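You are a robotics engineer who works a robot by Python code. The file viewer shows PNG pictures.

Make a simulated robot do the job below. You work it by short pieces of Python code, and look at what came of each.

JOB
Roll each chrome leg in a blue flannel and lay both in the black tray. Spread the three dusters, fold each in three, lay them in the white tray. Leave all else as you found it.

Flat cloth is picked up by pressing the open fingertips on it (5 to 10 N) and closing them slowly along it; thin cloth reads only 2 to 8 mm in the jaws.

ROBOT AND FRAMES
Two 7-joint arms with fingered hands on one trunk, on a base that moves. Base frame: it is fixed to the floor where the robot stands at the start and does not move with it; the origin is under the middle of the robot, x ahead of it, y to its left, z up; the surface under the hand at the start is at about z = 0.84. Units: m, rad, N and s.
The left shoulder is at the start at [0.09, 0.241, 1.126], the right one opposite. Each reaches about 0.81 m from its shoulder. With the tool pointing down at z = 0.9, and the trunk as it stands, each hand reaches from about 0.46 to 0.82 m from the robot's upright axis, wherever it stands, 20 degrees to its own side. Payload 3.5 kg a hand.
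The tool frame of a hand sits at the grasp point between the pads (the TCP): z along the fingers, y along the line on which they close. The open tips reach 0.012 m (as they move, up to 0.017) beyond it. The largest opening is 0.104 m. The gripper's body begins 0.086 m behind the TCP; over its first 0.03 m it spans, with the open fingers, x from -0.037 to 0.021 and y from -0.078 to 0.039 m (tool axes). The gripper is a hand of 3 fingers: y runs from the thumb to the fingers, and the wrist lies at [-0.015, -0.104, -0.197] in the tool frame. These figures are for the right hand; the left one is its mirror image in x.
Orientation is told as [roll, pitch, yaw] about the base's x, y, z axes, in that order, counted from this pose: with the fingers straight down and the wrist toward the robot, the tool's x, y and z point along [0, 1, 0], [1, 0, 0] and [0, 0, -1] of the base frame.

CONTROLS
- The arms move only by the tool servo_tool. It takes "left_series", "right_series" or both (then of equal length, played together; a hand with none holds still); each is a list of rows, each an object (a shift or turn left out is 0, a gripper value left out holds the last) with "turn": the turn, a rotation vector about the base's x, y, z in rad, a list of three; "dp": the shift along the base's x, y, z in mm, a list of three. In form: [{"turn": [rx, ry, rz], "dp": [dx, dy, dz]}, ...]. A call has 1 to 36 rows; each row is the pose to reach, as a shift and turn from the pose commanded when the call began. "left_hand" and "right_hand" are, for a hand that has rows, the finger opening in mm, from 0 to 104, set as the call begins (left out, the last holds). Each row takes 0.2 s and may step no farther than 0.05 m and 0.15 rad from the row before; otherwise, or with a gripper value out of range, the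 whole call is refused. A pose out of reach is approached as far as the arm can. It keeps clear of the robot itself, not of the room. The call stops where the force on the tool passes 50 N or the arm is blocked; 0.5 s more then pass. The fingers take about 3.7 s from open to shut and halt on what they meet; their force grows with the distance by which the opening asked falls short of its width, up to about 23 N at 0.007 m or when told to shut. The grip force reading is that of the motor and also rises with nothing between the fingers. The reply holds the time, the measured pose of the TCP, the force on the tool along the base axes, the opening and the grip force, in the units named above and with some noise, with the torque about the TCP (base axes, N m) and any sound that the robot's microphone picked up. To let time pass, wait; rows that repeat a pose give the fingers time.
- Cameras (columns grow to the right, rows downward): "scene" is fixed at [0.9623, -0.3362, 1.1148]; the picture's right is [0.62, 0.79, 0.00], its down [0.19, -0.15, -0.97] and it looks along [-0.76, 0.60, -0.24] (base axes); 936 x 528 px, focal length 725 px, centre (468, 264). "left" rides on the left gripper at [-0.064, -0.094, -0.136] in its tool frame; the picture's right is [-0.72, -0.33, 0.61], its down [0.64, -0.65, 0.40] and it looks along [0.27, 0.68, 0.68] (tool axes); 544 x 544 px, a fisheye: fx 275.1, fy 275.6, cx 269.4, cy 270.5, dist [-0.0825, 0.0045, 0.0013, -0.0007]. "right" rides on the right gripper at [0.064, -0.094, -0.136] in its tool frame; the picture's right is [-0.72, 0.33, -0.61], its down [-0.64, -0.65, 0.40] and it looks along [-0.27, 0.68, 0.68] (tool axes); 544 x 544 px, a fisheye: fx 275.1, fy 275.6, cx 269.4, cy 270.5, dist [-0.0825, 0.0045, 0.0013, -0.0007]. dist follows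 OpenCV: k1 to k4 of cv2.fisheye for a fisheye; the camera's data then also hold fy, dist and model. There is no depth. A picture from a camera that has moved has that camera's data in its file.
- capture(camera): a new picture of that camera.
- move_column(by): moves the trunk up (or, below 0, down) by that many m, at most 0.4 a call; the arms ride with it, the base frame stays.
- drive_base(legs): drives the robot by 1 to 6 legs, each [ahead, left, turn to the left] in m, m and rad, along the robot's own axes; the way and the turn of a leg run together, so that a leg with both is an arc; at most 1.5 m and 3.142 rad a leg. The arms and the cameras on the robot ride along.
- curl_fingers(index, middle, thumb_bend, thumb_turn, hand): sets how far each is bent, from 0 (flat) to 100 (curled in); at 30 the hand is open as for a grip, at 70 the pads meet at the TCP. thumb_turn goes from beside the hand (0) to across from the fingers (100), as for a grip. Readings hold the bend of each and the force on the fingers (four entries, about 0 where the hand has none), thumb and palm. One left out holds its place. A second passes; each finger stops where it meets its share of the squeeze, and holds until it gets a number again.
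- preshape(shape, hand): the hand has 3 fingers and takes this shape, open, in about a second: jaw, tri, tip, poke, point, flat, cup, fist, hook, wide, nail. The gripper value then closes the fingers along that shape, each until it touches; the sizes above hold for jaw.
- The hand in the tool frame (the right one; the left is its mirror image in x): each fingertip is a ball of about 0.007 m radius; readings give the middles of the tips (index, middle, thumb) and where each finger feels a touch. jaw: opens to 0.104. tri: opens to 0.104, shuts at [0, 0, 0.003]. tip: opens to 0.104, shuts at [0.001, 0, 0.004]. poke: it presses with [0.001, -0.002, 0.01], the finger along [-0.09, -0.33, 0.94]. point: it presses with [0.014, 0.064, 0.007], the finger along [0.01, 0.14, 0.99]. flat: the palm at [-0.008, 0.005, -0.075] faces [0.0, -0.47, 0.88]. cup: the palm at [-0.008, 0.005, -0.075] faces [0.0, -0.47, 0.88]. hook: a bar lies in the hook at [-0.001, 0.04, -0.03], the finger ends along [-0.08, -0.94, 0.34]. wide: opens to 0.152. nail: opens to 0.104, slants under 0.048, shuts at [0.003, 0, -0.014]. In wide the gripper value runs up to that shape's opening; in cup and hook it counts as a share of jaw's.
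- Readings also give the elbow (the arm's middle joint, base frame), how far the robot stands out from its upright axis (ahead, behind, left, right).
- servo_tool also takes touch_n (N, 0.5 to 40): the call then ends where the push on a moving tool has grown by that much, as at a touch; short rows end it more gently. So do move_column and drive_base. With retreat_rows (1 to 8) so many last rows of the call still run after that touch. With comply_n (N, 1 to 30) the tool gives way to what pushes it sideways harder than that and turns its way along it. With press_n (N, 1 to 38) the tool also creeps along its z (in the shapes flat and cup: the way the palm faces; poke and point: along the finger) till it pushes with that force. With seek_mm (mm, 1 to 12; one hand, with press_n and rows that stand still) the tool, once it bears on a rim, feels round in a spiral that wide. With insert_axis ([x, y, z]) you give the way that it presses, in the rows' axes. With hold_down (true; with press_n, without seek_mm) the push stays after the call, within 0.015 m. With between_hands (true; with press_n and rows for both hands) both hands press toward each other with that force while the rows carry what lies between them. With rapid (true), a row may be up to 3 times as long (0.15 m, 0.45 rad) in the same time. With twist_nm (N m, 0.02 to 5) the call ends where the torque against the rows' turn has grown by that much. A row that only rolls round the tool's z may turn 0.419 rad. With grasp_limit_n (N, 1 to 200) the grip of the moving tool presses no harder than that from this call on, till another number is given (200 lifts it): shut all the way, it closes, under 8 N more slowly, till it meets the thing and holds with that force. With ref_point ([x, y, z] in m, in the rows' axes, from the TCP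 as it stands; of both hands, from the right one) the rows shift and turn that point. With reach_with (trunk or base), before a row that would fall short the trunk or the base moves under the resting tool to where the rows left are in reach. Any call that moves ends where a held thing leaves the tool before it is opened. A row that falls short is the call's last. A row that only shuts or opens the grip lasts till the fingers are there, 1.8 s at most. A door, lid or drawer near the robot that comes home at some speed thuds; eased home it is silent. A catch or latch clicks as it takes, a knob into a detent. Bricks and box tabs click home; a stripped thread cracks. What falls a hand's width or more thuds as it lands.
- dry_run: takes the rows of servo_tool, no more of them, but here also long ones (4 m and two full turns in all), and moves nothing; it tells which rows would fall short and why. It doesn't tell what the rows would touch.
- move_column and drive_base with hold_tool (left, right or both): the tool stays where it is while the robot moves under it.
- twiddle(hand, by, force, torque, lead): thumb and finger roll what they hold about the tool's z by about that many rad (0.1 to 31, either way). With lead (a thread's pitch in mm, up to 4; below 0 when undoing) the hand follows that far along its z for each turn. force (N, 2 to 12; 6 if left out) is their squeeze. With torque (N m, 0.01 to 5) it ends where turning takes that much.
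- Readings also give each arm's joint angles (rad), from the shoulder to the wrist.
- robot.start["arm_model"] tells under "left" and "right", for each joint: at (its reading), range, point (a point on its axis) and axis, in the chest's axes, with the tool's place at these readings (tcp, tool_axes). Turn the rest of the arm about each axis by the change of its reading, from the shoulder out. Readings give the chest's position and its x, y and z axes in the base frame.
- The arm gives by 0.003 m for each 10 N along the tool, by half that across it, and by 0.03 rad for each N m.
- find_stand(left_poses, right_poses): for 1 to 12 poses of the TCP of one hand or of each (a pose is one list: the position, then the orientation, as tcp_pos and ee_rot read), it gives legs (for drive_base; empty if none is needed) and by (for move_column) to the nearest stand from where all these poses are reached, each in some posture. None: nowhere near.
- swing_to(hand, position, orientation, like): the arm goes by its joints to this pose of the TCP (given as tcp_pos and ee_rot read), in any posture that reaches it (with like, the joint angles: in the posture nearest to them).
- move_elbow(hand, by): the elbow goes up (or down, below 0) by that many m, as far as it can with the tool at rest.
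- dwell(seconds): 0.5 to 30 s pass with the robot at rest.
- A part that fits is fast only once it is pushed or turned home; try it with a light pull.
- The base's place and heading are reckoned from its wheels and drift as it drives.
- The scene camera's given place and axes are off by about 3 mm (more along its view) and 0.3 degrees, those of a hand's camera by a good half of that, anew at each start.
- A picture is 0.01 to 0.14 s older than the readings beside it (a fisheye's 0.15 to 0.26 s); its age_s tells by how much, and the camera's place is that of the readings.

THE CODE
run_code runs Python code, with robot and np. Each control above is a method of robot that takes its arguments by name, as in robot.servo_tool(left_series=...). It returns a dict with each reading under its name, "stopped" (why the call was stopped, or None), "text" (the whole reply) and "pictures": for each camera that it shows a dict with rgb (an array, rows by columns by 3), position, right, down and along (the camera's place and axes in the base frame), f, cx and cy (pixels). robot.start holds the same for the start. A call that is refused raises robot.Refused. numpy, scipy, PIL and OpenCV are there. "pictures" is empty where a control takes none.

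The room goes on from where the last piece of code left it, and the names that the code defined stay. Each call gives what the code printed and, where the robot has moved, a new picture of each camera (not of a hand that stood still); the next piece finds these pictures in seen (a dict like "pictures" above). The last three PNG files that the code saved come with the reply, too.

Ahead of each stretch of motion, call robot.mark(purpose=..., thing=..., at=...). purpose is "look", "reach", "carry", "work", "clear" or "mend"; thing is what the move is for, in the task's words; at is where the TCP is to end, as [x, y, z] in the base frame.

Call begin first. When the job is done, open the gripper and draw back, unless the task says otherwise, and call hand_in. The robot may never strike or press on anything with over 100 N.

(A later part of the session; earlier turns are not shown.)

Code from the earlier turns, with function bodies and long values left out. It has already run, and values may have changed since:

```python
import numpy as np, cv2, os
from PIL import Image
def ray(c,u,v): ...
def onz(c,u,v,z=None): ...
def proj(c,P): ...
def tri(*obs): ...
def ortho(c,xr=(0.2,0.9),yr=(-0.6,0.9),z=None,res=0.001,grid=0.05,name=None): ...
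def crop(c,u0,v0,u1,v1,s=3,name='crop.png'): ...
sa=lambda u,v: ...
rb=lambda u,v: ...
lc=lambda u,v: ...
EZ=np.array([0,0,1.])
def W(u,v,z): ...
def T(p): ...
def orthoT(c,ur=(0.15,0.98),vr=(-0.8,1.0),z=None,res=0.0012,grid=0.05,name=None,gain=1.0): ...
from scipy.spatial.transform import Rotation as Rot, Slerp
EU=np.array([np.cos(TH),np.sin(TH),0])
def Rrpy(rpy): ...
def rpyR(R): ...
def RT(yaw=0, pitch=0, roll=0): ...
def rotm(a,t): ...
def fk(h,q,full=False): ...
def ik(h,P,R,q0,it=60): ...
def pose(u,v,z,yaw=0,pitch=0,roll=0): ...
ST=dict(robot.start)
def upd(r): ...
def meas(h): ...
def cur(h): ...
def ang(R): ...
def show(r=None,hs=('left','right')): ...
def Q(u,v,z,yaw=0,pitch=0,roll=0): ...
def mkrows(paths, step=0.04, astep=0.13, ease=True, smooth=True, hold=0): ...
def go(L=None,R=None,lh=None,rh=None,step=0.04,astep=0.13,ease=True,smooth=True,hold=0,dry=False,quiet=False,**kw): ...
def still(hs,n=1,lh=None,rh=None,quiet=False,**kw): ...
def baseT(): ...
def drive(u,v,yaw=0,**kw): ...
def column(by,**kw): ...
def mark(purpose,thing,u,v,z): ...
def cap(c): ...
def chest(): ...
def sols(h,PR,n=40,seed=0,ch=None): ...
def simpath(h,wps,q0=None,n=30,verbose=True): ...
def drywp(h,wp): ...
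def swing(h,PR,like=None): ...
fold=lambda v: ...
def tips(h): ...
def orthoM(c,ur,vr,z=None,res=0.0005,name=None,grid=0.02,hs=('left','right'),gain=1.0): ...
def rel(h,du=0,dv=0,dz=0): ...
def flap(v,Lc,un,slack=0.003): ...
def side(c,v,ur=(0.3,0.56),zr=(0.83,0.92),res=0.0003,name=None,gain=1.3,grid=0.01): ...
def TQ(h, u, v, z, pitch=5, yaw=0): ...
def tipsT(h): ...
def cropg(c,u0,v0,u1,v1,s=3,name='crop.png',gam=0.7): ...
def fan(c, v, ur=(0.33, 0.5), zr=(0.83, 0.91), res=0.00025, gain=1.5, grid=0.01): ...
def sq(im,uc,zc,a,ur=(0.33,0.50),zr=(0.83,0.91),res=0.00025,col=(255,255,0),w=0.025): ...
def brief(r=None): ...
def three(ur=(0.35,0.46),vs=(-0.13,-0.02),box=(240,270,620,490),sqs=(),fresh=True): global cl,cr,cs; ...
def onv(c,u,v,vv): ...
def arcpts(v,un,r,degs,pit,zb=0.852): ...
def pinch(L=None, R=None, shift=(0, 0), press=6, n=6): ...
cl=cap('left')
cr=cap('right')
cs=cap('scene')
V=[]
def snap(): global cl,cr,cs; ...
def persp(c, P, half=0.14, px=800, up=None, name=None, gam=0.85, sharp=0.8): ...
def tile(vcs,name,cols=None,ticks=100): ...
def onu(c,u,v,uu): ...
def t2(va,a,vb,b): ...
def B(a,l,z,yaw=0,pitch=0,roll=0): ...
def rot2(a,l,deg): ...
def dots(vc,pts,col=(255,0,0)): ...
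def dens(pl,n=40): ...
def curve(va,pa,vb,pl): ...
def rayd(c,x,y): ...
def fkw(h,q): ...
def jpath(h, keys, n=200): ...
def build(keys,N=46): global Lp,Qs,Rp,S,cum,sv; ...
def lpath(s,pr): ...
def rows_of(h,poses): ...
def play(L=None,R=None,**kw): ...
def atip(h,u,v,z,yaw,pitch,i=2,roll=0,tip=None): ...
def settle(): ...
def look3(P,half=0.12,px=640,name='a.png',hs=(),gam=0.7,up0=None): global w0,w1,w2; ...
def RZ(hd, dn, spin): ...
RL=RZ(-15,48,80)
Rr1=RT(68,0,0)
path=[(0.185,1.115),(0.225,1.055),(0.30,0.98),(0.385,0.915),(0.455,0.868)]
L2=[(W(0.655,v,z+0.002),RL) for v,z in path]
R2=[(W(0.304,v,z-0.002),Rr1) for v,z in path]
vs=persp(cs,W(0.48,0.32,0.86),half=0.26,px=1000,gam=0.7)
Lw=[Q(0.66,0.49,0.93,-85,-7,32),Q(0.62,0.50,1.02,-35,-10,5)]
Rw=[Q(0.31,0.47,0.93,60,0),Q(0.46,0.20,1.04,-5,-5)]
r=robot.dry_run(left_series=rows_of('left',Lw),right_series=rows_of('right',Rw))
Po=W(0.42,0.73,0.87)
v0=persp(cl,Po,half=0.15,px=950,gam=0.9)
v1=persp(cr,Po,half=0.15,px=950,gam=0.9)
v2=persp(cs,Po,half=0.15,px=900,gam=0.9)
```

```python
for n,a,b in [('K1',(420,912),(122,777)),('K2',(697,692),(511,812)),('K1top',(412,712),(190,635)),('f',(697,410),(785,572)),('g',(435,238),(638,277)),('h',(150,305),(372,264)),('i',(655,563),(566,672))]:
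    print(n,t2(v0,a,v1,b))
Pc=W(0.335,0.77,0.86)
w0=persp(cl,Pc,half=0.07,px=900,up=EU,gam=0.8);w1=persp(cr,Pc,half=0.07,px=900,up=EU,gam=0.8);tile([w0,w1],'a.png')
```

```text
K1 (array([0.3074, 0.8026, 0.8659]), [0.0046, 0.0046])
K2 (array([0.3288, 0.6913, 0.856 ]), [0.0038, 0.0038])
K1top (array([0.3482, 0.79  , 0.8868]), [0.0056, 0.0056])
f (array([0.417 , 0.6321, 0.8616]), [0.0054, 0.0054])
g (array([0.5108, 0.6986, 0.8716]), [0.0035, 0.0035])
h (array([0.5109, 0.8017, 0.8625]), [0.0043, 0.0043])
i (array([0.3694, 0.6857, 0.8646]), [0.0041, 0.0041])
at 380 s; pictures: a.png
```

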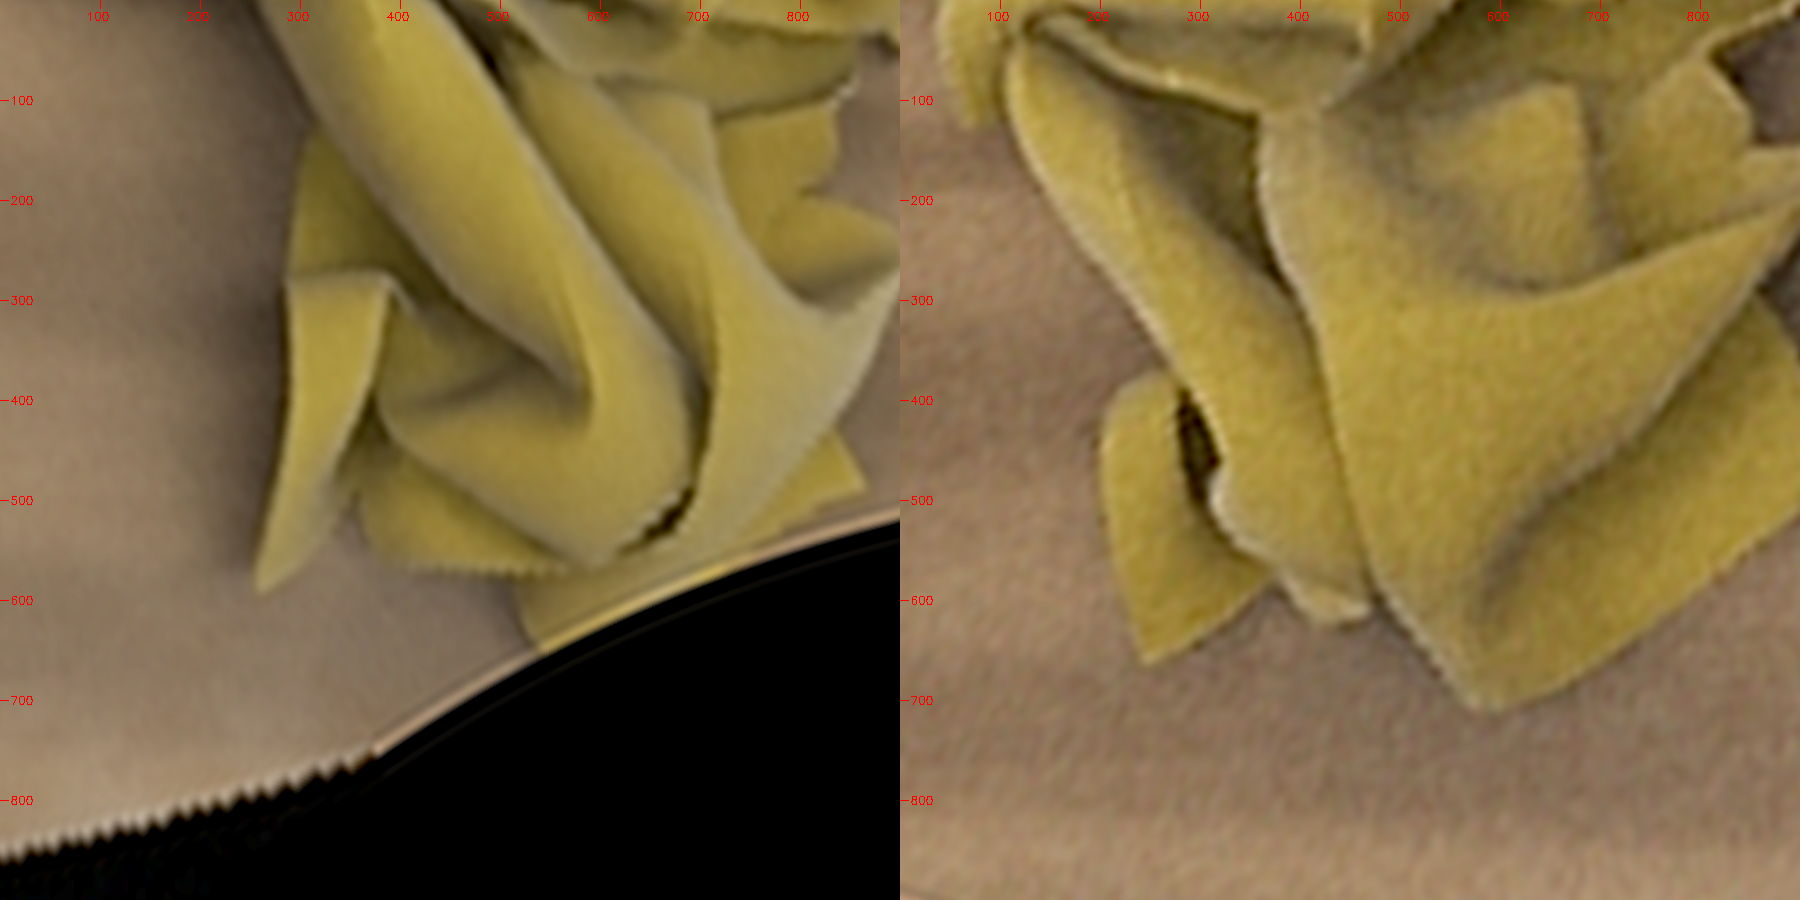

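```python
oR=np.array([0,0])
# offset that makes the rays of the two sure corners meet, with K2 on the table
def res(x):
    a=tri((w0,258+x[0],597+x[1]),(w1,245+x[2],666+x[3]));K2=T(onz(w0,868+x[0],490+x[1],0.8455));k=proj(w1,W(*K2))
    return a
K2l=T(onz(v0,697,692,0.8455));K2r=T(onz(v1,511,812,0.8455));print(K2l,K2r)
K2=(K2l+K2r)/2
oL=proj(w0,W(*K2))-proj(w0,W(*K2l));oR=proj(w1,W(*K2))-proj(w1,W(*K2r));print(oL,oR)
print('K1',t2(w0,np.array((258,597))+oL,w1,np.array((245,666))+oR))
curve(w0,[tuple(np.array(p)+oL) for p in[(275,510),(290,400),(288,290)]],w1,[np.array(p)+oR for p in[(245,666),(215,560),(200,450),(220,385),(280,370)]])
curve(w0,[tuple(np.array(p)+oL) for p in[(295,560),(325,520),(345,480)]],w1,[np.array(p)+oR for p in[(245,666),(300,637),(375,590),(420,560)]])
```

```text
[0.334  0.6833 0.8455] [0.3272 0.6939 0.8455]
[-24.6611  17.8982] [ 35.1808 -26.5027]
K1 (array([0.3086, 0.803 , 0.8547]), [0.0005, 0.0005])
(np.float64(250.33891386632536), np.float64(527.8981511872619)) [255. 550.] [0.3214 0.8029 0.8634] 0.0001
(np.float64(265.33891386632536), np.float64(417.8981511872619)) [238. 446.] [0.3369 0.8026 0.8695] 0.0001
(np.float64(263.33891386632536), np.float64(307.8981511872619)) [297. 348.] [0.3558 0.7995 0.857 ] 0.0
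(np.float64(270.33891386632536), np.float64(577.8981511872619)) [354. 598.] [0.3154 0.7945 0.8456] 0.0001
(np.float64(300.33891386632536), np.float64(537.8981511872619)) [415. 560.] [0.3225 0.7873 0.8379] 0.0
(np.float64(320.33891386632536), np.float64(497.8981511872619)) [455. 533.] [0.3287 0.7824 0.8326] 0.0022
at 380 s; pictures: none, as the robot has not moved
```

```python
import inspect,time
snap()
from PIL import Image
Image.fromarray(np.hstack([cl['rgb'],cr['rgb']])).save('b.png')
Image.fromarray(cs['rgb']).save('c.png')
```

```text
at 380 s; pictures: b.png, c.png
```

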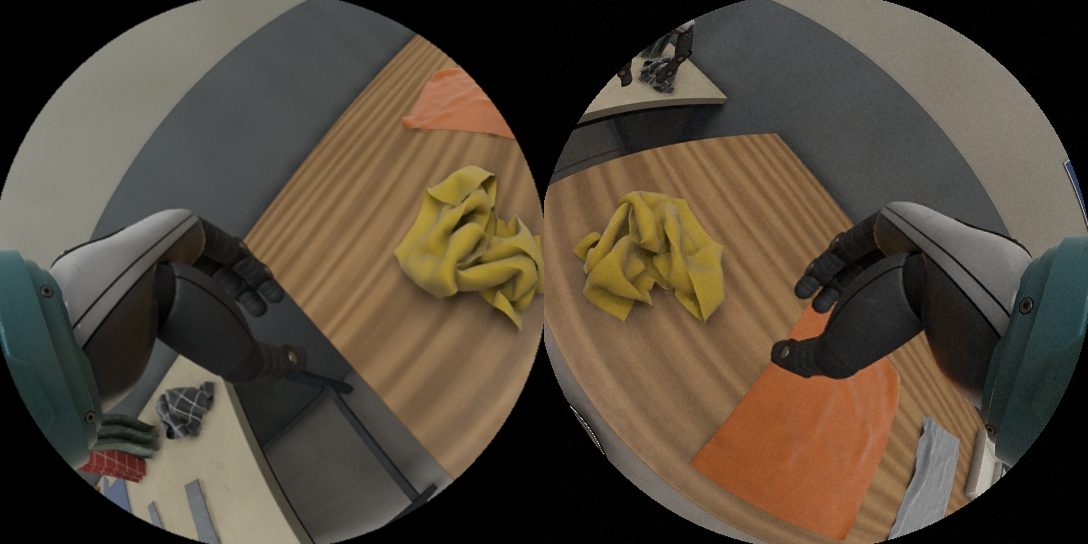

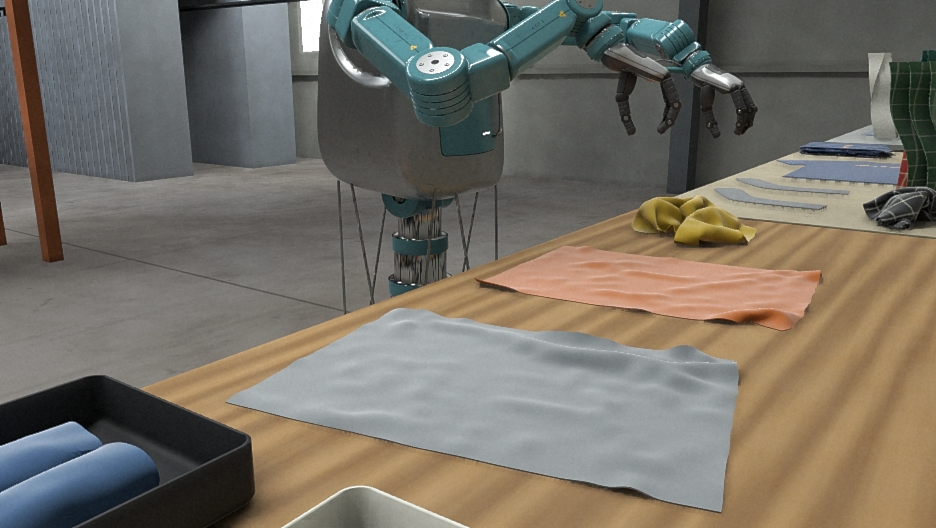

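```python
look3(W(0.40,0.73,0.87),half=0.16)
```

```text
at 380 s; pictures: a.png
```

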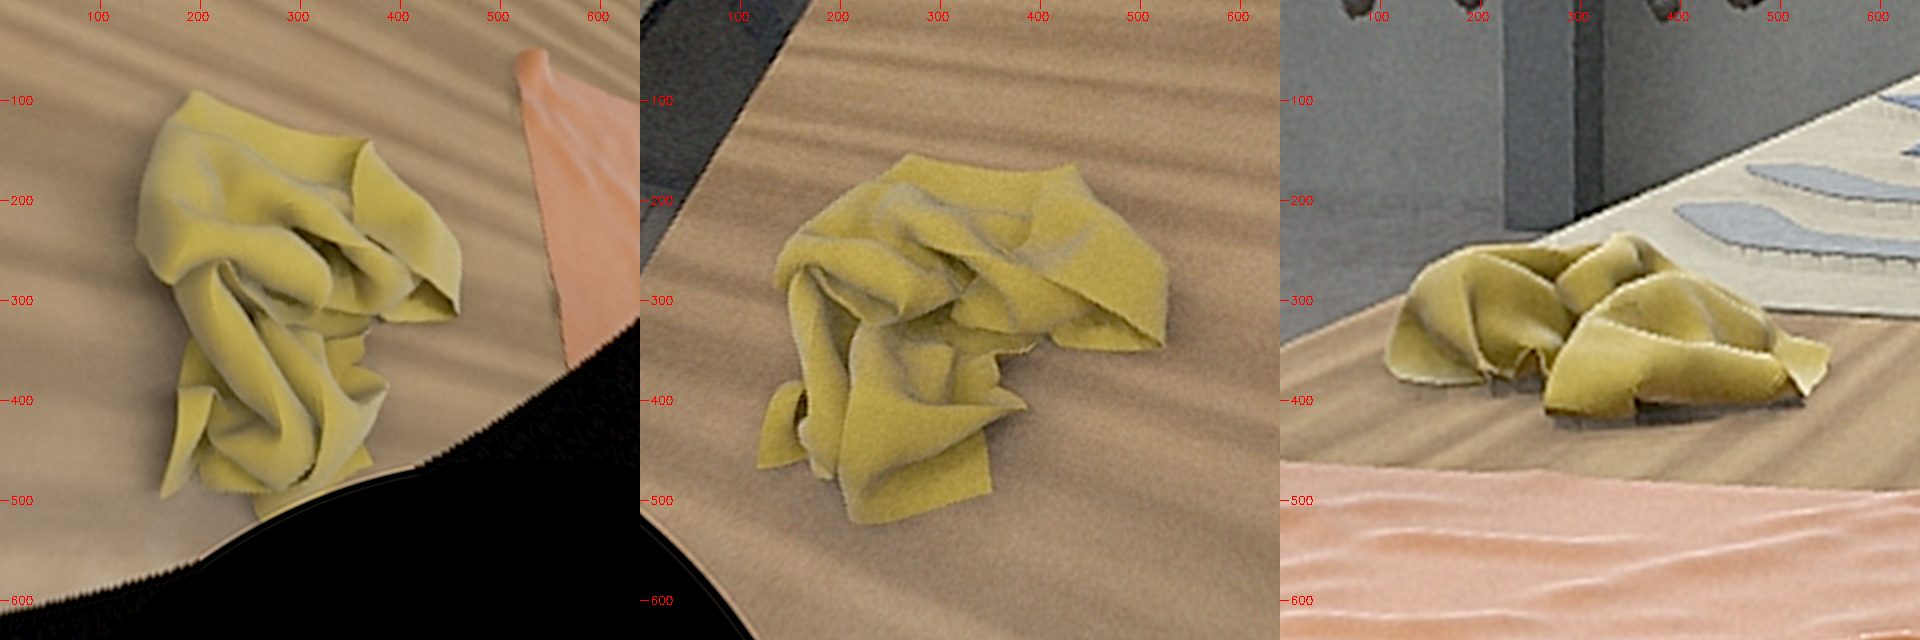

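```python
Rg=RZ(-10,50,90)
Pg=W(0.326,0.799,0.861)
print('tips',[np.round(T(Pg+Rg@np.array(t)),3) for t in ST['left_fingertips']])
pre=(Pg-0.06*Rg[:,2]+np.array([0,0,0.005]),Rg)
mid=(W(0.33,0.85,0.98),Slerp([0,1],Rot.from_matrix([cur('left')[1],Rg]))(0.65).as_matrix())
q=simpath('left',[mid,pre,(Pg,Rg)])
print(drywp('left',[mid,pre,(Pg,Rg)]))
print([ (j['range']) for j in robot.start['arm_model']['left']['joints']] if 'joints' in robot.start['arm_model']['left'] else robot.start['arm_model']['left'].keys())
print(ST['left_joint angles'],ST['right_joint angles'])
```

```text
tips [array([0.319, 0.776, 0.854]), array([0.332, 0.773, 0.865]), array([0.332, 0.823, 0.859])]
[0.33 0.85 0.98] [ 1.68  1.13 -1.95  2.15  0.67 -0.43  0.19] elbow [0.0548 1.1657 1.2287] err 0.0001
[0.288  0.8057 0.912 ] [ 1.64  0.99 -2.15  2.1   0.5  -0.22 -0.14] elbow [0.085  1.1441 1.2152] err 0.0
[0.326 0.799 0.861] [ 1.48  0.86 -2.09  1.84  0.46 -0.11 -0.13] elbow [0.1101 1.1162 1.1831] err 0.0
every row is in reach
dict_keys(['at', 'range', 'point', 'axis', 'slides', 'tcp', 'tool_axes'])
[1.681, 0.997, -1.721, 1.827, 0.883, -0.843, 0.848] [1.124, 0.431, -0.922, 1.894, 0.606, -1.574, 0.782]
at 380 s; pictures: scene
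```

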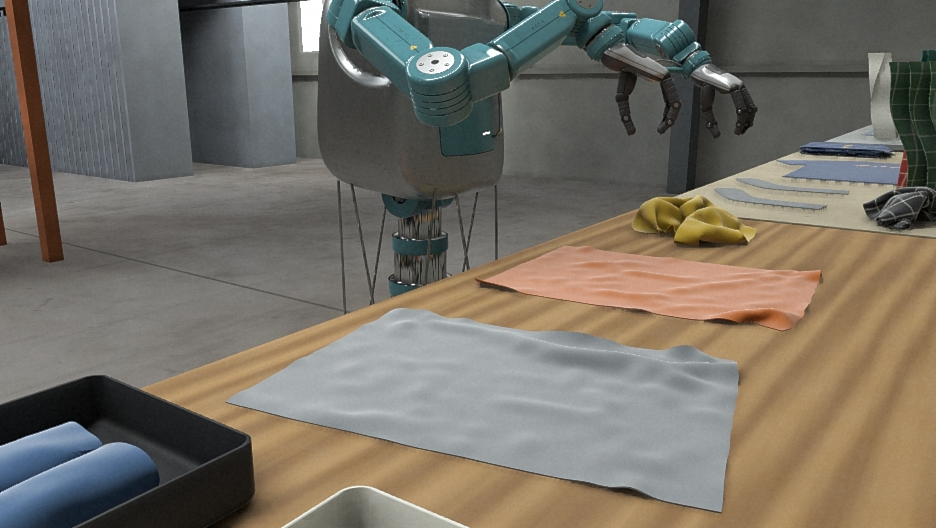

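```python
mark('reach','yellow duster corner',0.326,0.801,0.861)
pre=(W(0.326,0.802,0.861)-0.05*Rg[:,2],Rg)
go(L=[mid,pre],lh=26,step=0.035,astep=0.12)
snap()
look3(W(0.33,0.78,0.865),half=0.08,hs=('left',))
print(tipsT('left'))
```

```text
L uvz [0.2961 0.8051 0.8989] ypr [-100.1    0.1   40. ] F [ 0.3 -3.2  0.8] open 0.0262 gf 0.1 ff [0.1, 0.0, 0.0, 0.0, 0.0, 0.0]
  | left joints allow a turn about the tool's z of: [0.349, -2.269]
  | stops so far: 1, the hardest at 85 N
[[0.2904 0.7853 0.8917]
 [0.3033 0.7838 0.9033]
 [0.301  0.8254 0.8966]]
at 384 s; pictures: scene, left, a.png
```

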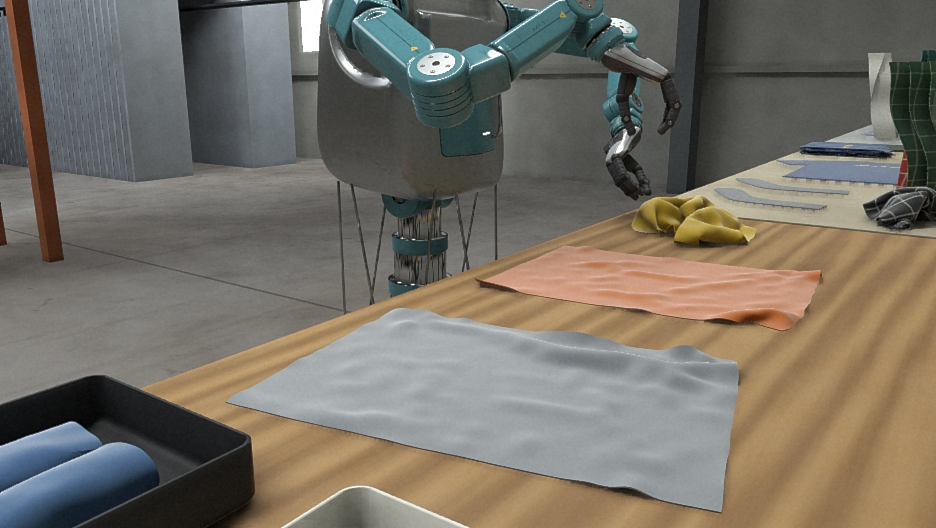

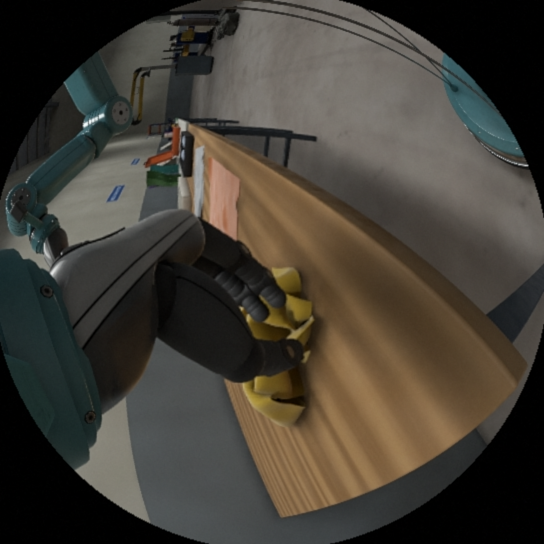

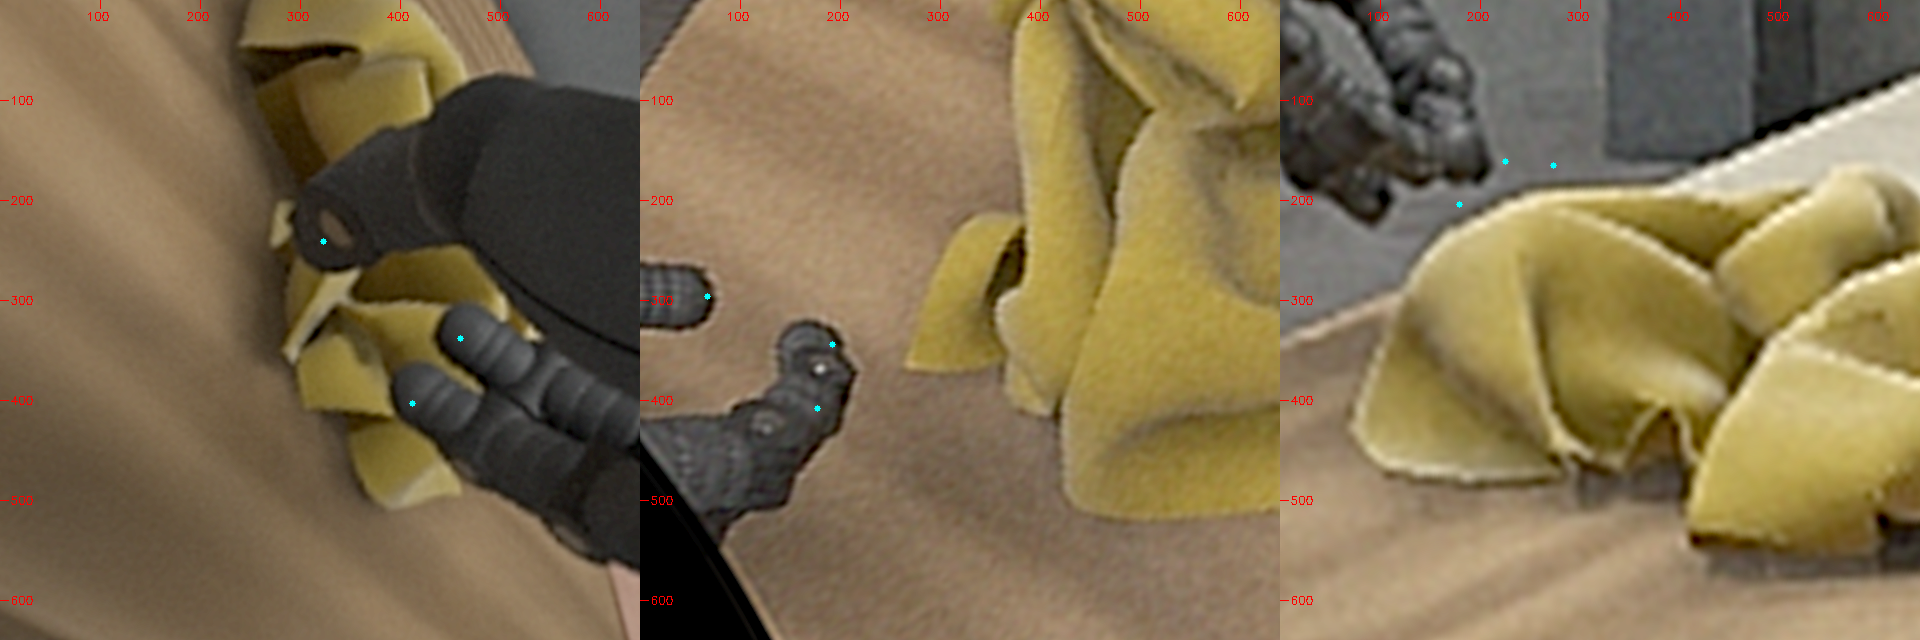

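```python
P=W(0.32,0.795,0.858)
w0=persp(cl,P,half=0.05,px=640,up=EZ,gam=0.7);w1=persp(cr,P,half=0.05,px=640,gam=0.7);w2=persp(V[-2]['l'],P,half=0.05,px=640,up=EU,gam=0.7)
for v in (w0,w1,w2):
    dots(v,[W(0.309,0.803,0.855),W(0.321,0.803,0.863),W(0.337,0.803,0.870),W(0.315,0.795,0.846)])
    dots(v,tips('left'),(0,255,255))
tile([w0,w1,w2],'a.png')
print(T(cl['position']),T(cr['position']))
```

```text
[0.1792 0.9225 0.9625] [0.2576 0.6181 1.1663]
at 384 s; pictures: a.png
```

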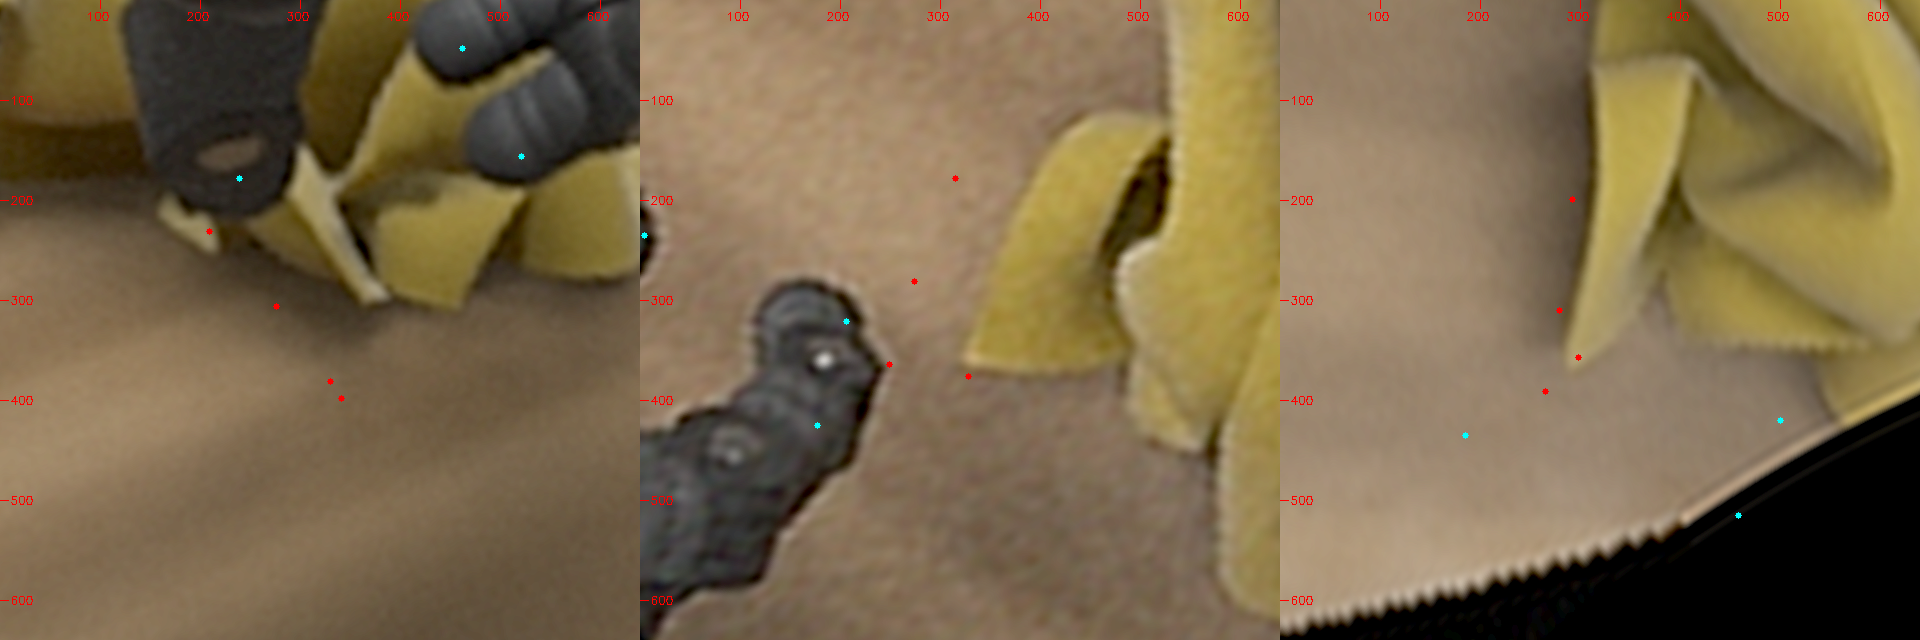

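```python
print('K1',t2(w0,(368,301),w2,(290,368)),t2(w0,(368,301),w1,(325,360)),t2(w2,(290,368),w1,(325,360)))
print('other',t2(w0,(460,306),w1,(565,452)),t2(w0,(378,285),w2,(405,330)))
print('fold top',t2(w2,(312,68),w1,(450,112)))
print('sheet bottom',t2(w0,(388,297),w1,(485,358)),t2(w0,(388,297),w2,(372,275)))
```

```text
K1 (array([0.3098, 0.7994, 0.8662]), [0.0035, 0.0035]) (array([0.3147, 0.789 , 0.861 ]), [0.0006, 0.0006]) (array([0.3149, 0.7964, 0.8473]), [0.0019, 0.0019])
other (array([0.3242, 0.7553, 0.8437]), [0.0016, 0.0016]) (array([0.319 , 0.7824, 0.8604]), [0.0007, 0.0007])
fold top (array([0.3598, 0.7964, 0.8582]), [0.0, 0.0])
sheet bottom (array([0.3286, 0.7713, 0.8502]), [0.0, 0.0]) (array([0.325 , 0.7814, 0.8543]), [0.0046, 0.0046])
at 384 s; pictures: none, as the robot has not moved
```

```python
print(t2(w0,(368+5,301+15),w1,(325+35,360)))
print(t2(w0,(388+5,297+15),w1,(485+35,358)))
print('top edge');curve(w0,[(293+5,190+15),(330+5,245+15)],w1,[(325+35,360),(360+35,260),(385+35,185),(425+35,125)])
print('finger',t2(w0,(520,135),w1,(165,325)),tipsT('left')[0])
```

```text
(array([0.3176, 0.7859, 0.8564]), [0.0001, 0.0001])
(array([0.3316, 0.768 , 0.8454]), [0.0008, 0.0008])
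top edge
(298, 205) [405. 229.] [0.3363 0.7851 0.8692] 0.0001
(335, 260) [382. 296.] [0.3269 0.7855 0.8628] 0.0001
finger (array([0.2956, 0.7883, 0.8973]), [0.0062, 0.0062]) [0.2904 0.7853 0.8917]
at 384 s; pictures: none, as the robot has not moved
```

```python
mark('reach','yellow duster corner',0.329,0.791,0.861)
go(L=[(W(0.308,0.794,0.878),Rg),(W(0.329,0.791,0.861),Rg)],step=0.012,touch_n=6)
snap()
P=W(0.325,0.785,0.858)
w0=persp(cl,P,half=0.05,px=640,up=EZ,gam=0.7);w1=persp(cr,P,half=0.05,px=640,gam=0.7);w2=persp(cs,P,half=0.08,px=640,gam=0.7)
tile([w0,w1,w2],'a.png');print(tipsT('left'))
```

```text
L uvz [0.3302 0.788  0.8611] ypr [-100.1    0.1   39.9] F [-0.5 -2.4  0.3] open 0.0262 gf 0.0 ff [0.0, 0.0, 0.0, 0.1, 0.1, 0.1]
  | left joints allow a turn about the tool's z of: [0.349, -1.745]
  | stops so far: 1, the hardest at 85 N
[[0.3245 0.7682 0.8539]
 [0.3374 0.7667 0.8655]
 [0.3351 0.8082 0.8588]]
at 387 s; pictures: scene, left, a.png
```

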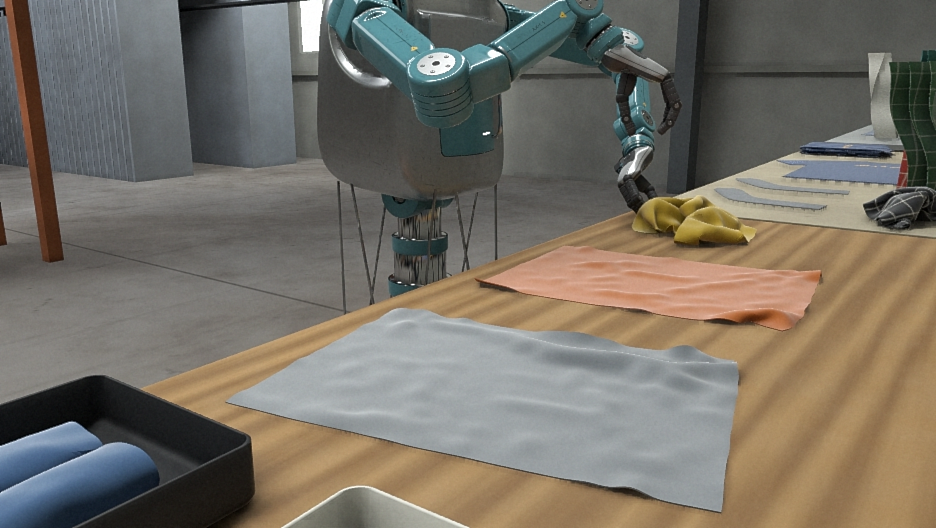

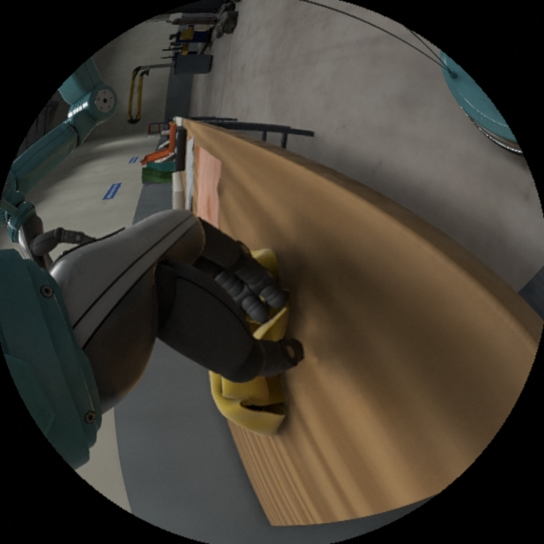

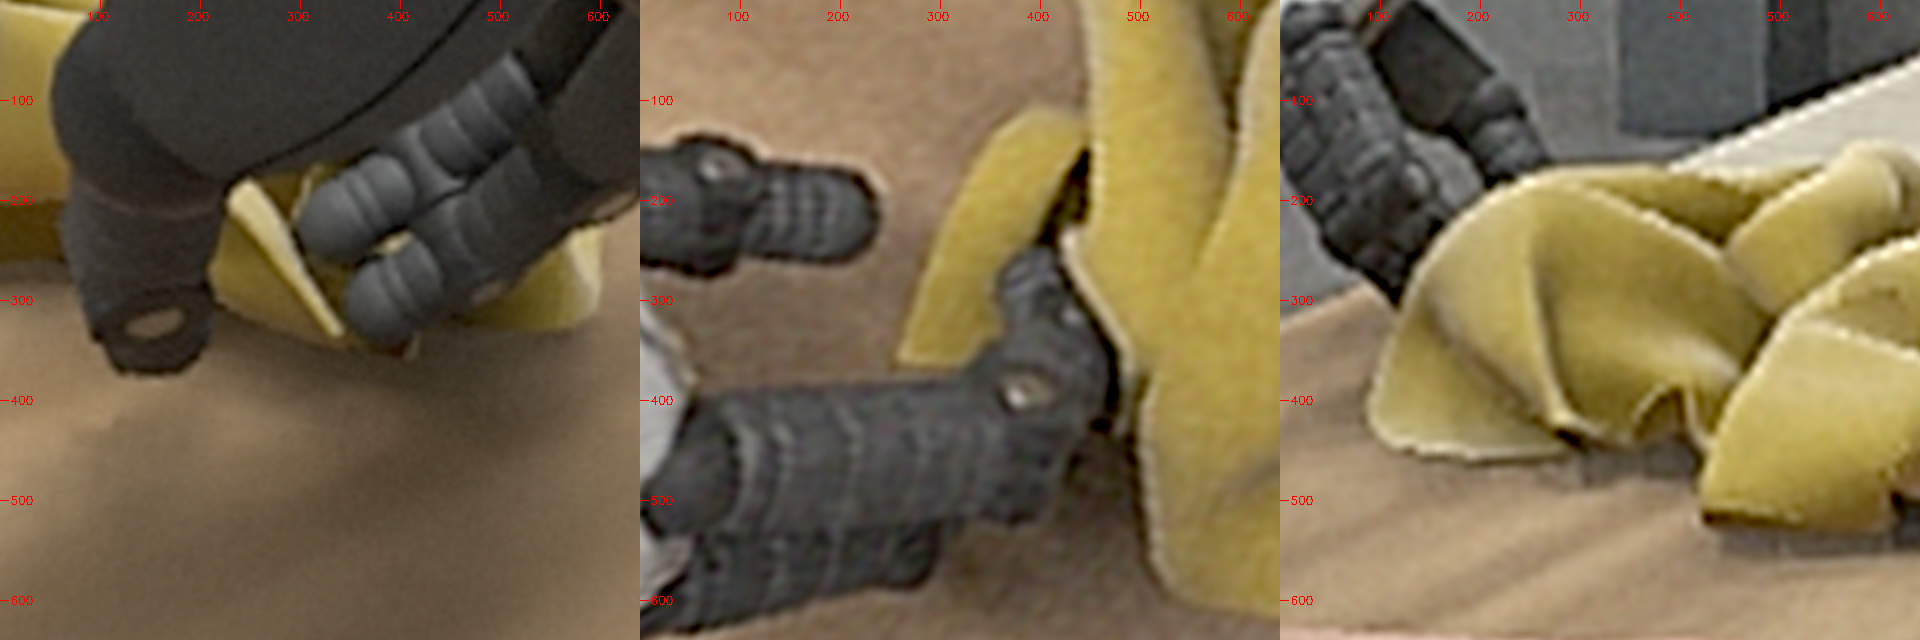

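```python
go(L=[(W(0.331,0.785,0.8595),Rg)],lh=0,step=0.002,ease=False,hold=7,grasp_limit_n=7)
print(ST['left_opening'],ST['left_grasp_force'])
snap()
w0=persp(cl,P,half=0.05,px=640,up=EZ,gam=0.7);w1=persp(cr,P,half=0.05,px=640,gam=0.7);w2=persp(cs,P,half=0.08,px=640,gam=0.7)
tile([w0,w1,w2],'a.png');print(tipsT('left'))
```

```text
L uvz [0.332  0.7825 0.86  ] ypr [-100.1    0.1   40. ] F [-0.7 -2.5  0.5] open 0.0 gf 6.8 ff [0.0, 0.1, 0.0, 0.0, 0.0, 0.1]
  | left joints allow a turn about the tool's z of: [0.349, -1.745]
  | stops so far: 1, the hardest at 85 N
0.0 6.8
[[0.3292 0.7801 0.8528]
 [0.3429 0.7798 0.8639]
 [0.3363 0.7883 0.8569]]
at 389 s; pictures: scene, left, a.png
```

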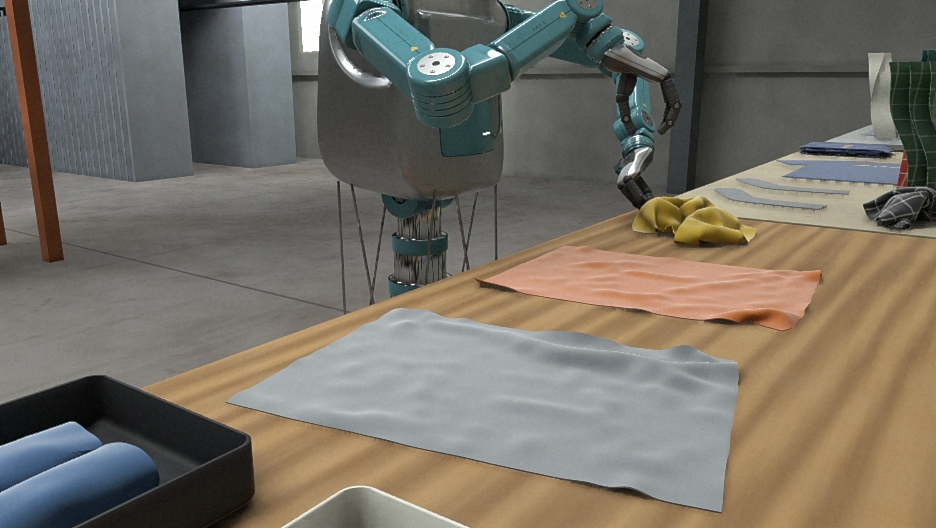

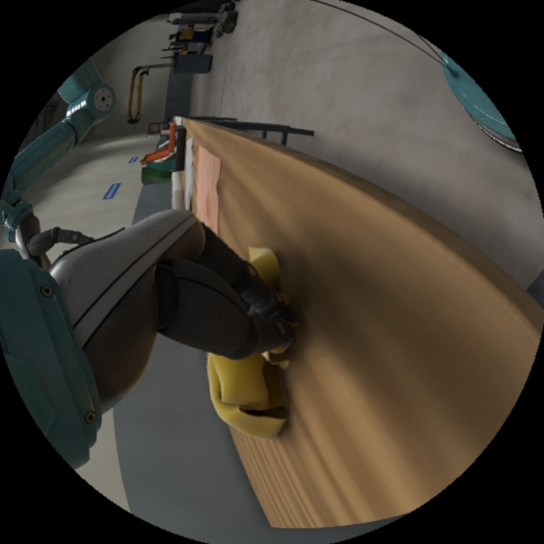

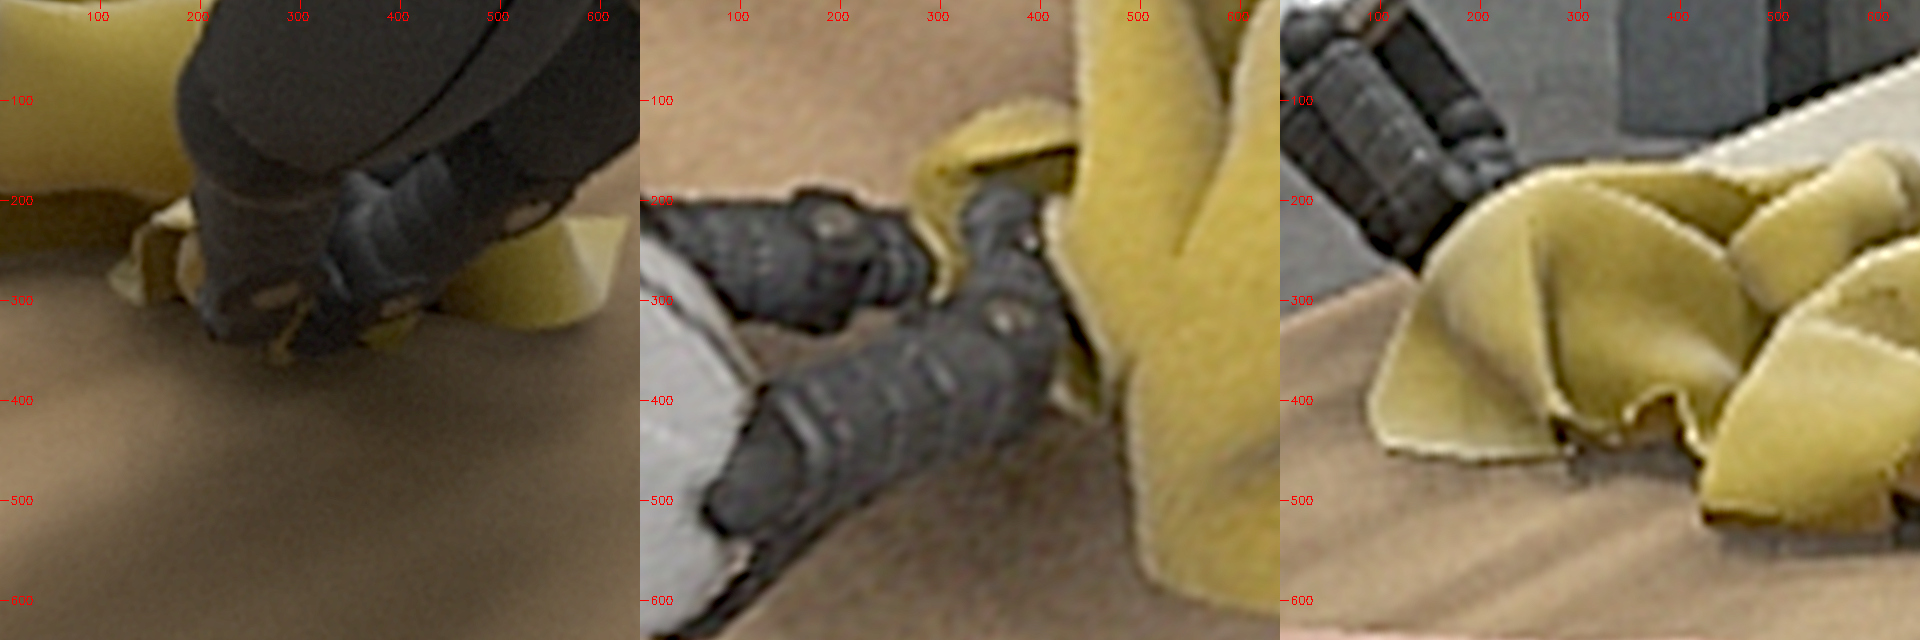

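```python
R1=RT(-10,-10,-45)
sl=Slerp([0,1],Rot.from_matrix([Rg,R1]))
wp=[(W(0.315,0.79,0.89),Rg),(W(0.33,0.80,1.0),sl(0.2).as_matrix()),(W(0.38,0.80,1.14),sl(0.65).as_matrix()),(W(0.43,0.80,1.26),R1)]
q=simpath('left',wp);print(drywp('left',wp))
print(np.round(robot.start['arm_model']['left']['range'],2).tolist())
print(np.round(robot.start['arm_model']['right']['range'],2).tolist())
```

```text
[0.315 0.79  0.89 ] [ 1.56  0.89 -2.09  1.96  0.51 -0.18 -0.14] elbow [0.107  1.1216 1.1993] err 0.0
[0.33 0.8  1.  ] [ 2.15  0.84 -2.48  2.03  0.97  0.02  0.1 ] elbow [0.1017 1.1161 1.3154] err 0.0001
[0.38 0.8  1.14] [ 2.44  0.78 -2.54  1.81  0.17  0.26  2.  ] elbow [0.0807 1.1027 1.3776] err 0.0002
[0.43 0.8  1.26] [ 2.56  0.66 -2.54  1.54  0.06  0.44  2.96] elbow [0.0771 1.0737 1.4153] err 0.0002
every row is in reach
[[-1.15, 2.97], [-0.4, 2.57], [-2.57, 2.57], [0.03, 2.51], [-2.86, 2.86], [-2.01, 2.01], [-3.0, 3.0]]
[[-1.15, 2.97], [-0.4, 2.57], [-2.57, 2.57], [0.03, 2.51], [-2.86, 2.86], [-2.01, 2.01], [-3.0, 3.0]]
at 389 s; pictures: scene
```

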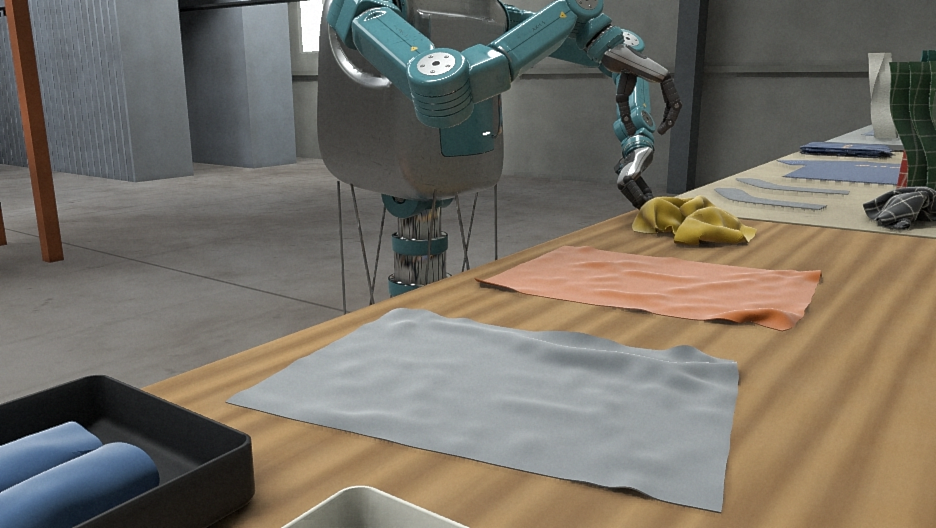

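```python
R1=RT(-10,0,-45)
sl=Slerp([0,1],Rot.from_matrix([Rg,R1]))
wp=[(W(0.32,0.79,0.885),sl(0.05).as_matrix()),(W(0.335,0.80,0.96),sl(0.4).as_matrix()),(W(0.37,0.80,1.09),sl(0.85).as_matrix()),(W(0.41,0.80,1.25),R1)]
q=simpath('left',wp);print(drywp('left',wp))
R1=RT(-10,10,-45)
sl=Slerp([0,1],Rot.from_matrix([Rg,R1]))
wp2=[(W(0.32,0.79,0.885),sl(0.05).as_matrix()),(W(0.335,0.80,0.96),sl(0.4).as_matrix()),(W(0.37,0.80,1.09),sl(0.85).as_matrix()),(W(0.41,0.80,1.25),R1)]
q=simpath('left',wp2);print(drywp('left',wp2));print(ST['left_joint angles'])
```

```text
[0.32  0.79  0.885] [ 1.54  0.88 -2.08  1.92  0.56 -0.15 -0.09] elbow [0.1093 1.1189 1.1964] err 0.0
[0.335 0.8   0.96 ] [ 1.98  0.84 -2.41  1.92  1.12  0.02  0.3 ] elbow [0.1141 1.1134 1.2821] err 0.0002
[0.37 0.8  1.09] [ 2.33  0.78 -2.54  1.82 -0.03  0.21  2.59] elbow [0.0943 1.1035 1.3567] err 0.0002
[0.41 0.8  1.25] [ 2.57  0.61 -2.54  1.5   0.1   0.57  2.97] elbow [0.0794 1.0628 1.4229] err 0.0483
every row is in reach
[0.32  0.79  0.885] [ 1.55  0.88 -2.09  1.92  0.57 -0.16 -0.09] elbow [0.1104 1.118  1.1976] err 0.0
[0.335 0.8   0.96 ] [ 2.07  0.74 -2.52  1.9   1.24  0.04  0.31] elbow [0.1255 1.0938 1.307 ] err 0.0002
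[0.37 0.8  1.09] [ 2.34  0.71 -2.54  1.73 -0.24  0.36  2.93] elbow [0.1039 1.0869 1.3667] err 0.0002
[0.41 0.8  1.25] [ 2.53  0.53 -2.54  1.36  0.14  0.77  2.97] elbow [0.0943 1.0401 1.4259] err 0.0906
every row is in reach
[1.466, 0.815, -2.058, 1.824, 0.483, -0.131, -0.14]
at 389 s; pictures: scene
```

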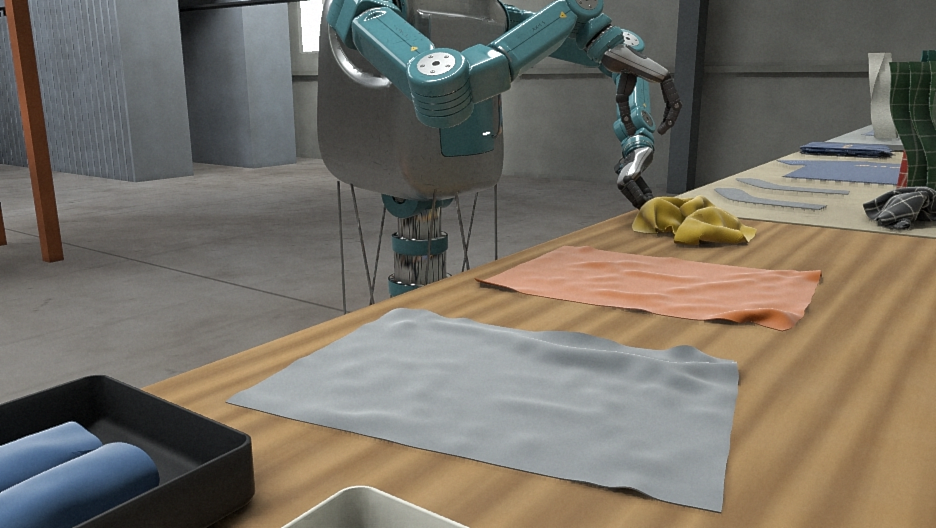

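```python
R1=RT(-10,-5,-45)
sl=Slerp([0,1],Rot.from_matrix([Rg,R1]))
wp=[(W(0.32,0.79,0.885),sl(0.03).as_matrix()),(W(0.335,0.80,0.96),sl(0.3).as_matrix()),(W(0.37,0.80,1.09),sl(0.75).as_matrix()),(W(0.41,0.80,1.25),R1)]
r=robot.dry_run(left_series=mkrows({'left':wp},0.025,0.1,True,True,0)['left']);print(r['text'].split('\n')[0])
if r['text'].startswith('every'):
    mark('work','spread yellow duster: lift by corner',0.41,0.80,1.25)
    go(L=wp,step=0.025,astep=0.1,grasp_limit_n=20)
    print(ST['left_joint angles'])
    settle()
    look3(W(0.41,0.78,1.04),half=0.25,up0=EZ)
```

```text
every row is in reach
L uvz [0.4114 0.7974 1.2507] ypr [-10.   -4.9 -44.8] F [-1.2 -2.6 -1.1] open 0.0 gf 19.8 ff [0.0, 0.1, 0.1, 0.0, 0.0, 0.0]
  | left joints allow a turn about the tool's z of: [1.571, -1.92]
  | stops so far: 1, the hardest at 85 N
[1.337, 0.623, -0.529, 1.583, 1.393, -1.361, 0.794]
settle 4 3.2
at 400 s; pictures: scene, left, a.png
```

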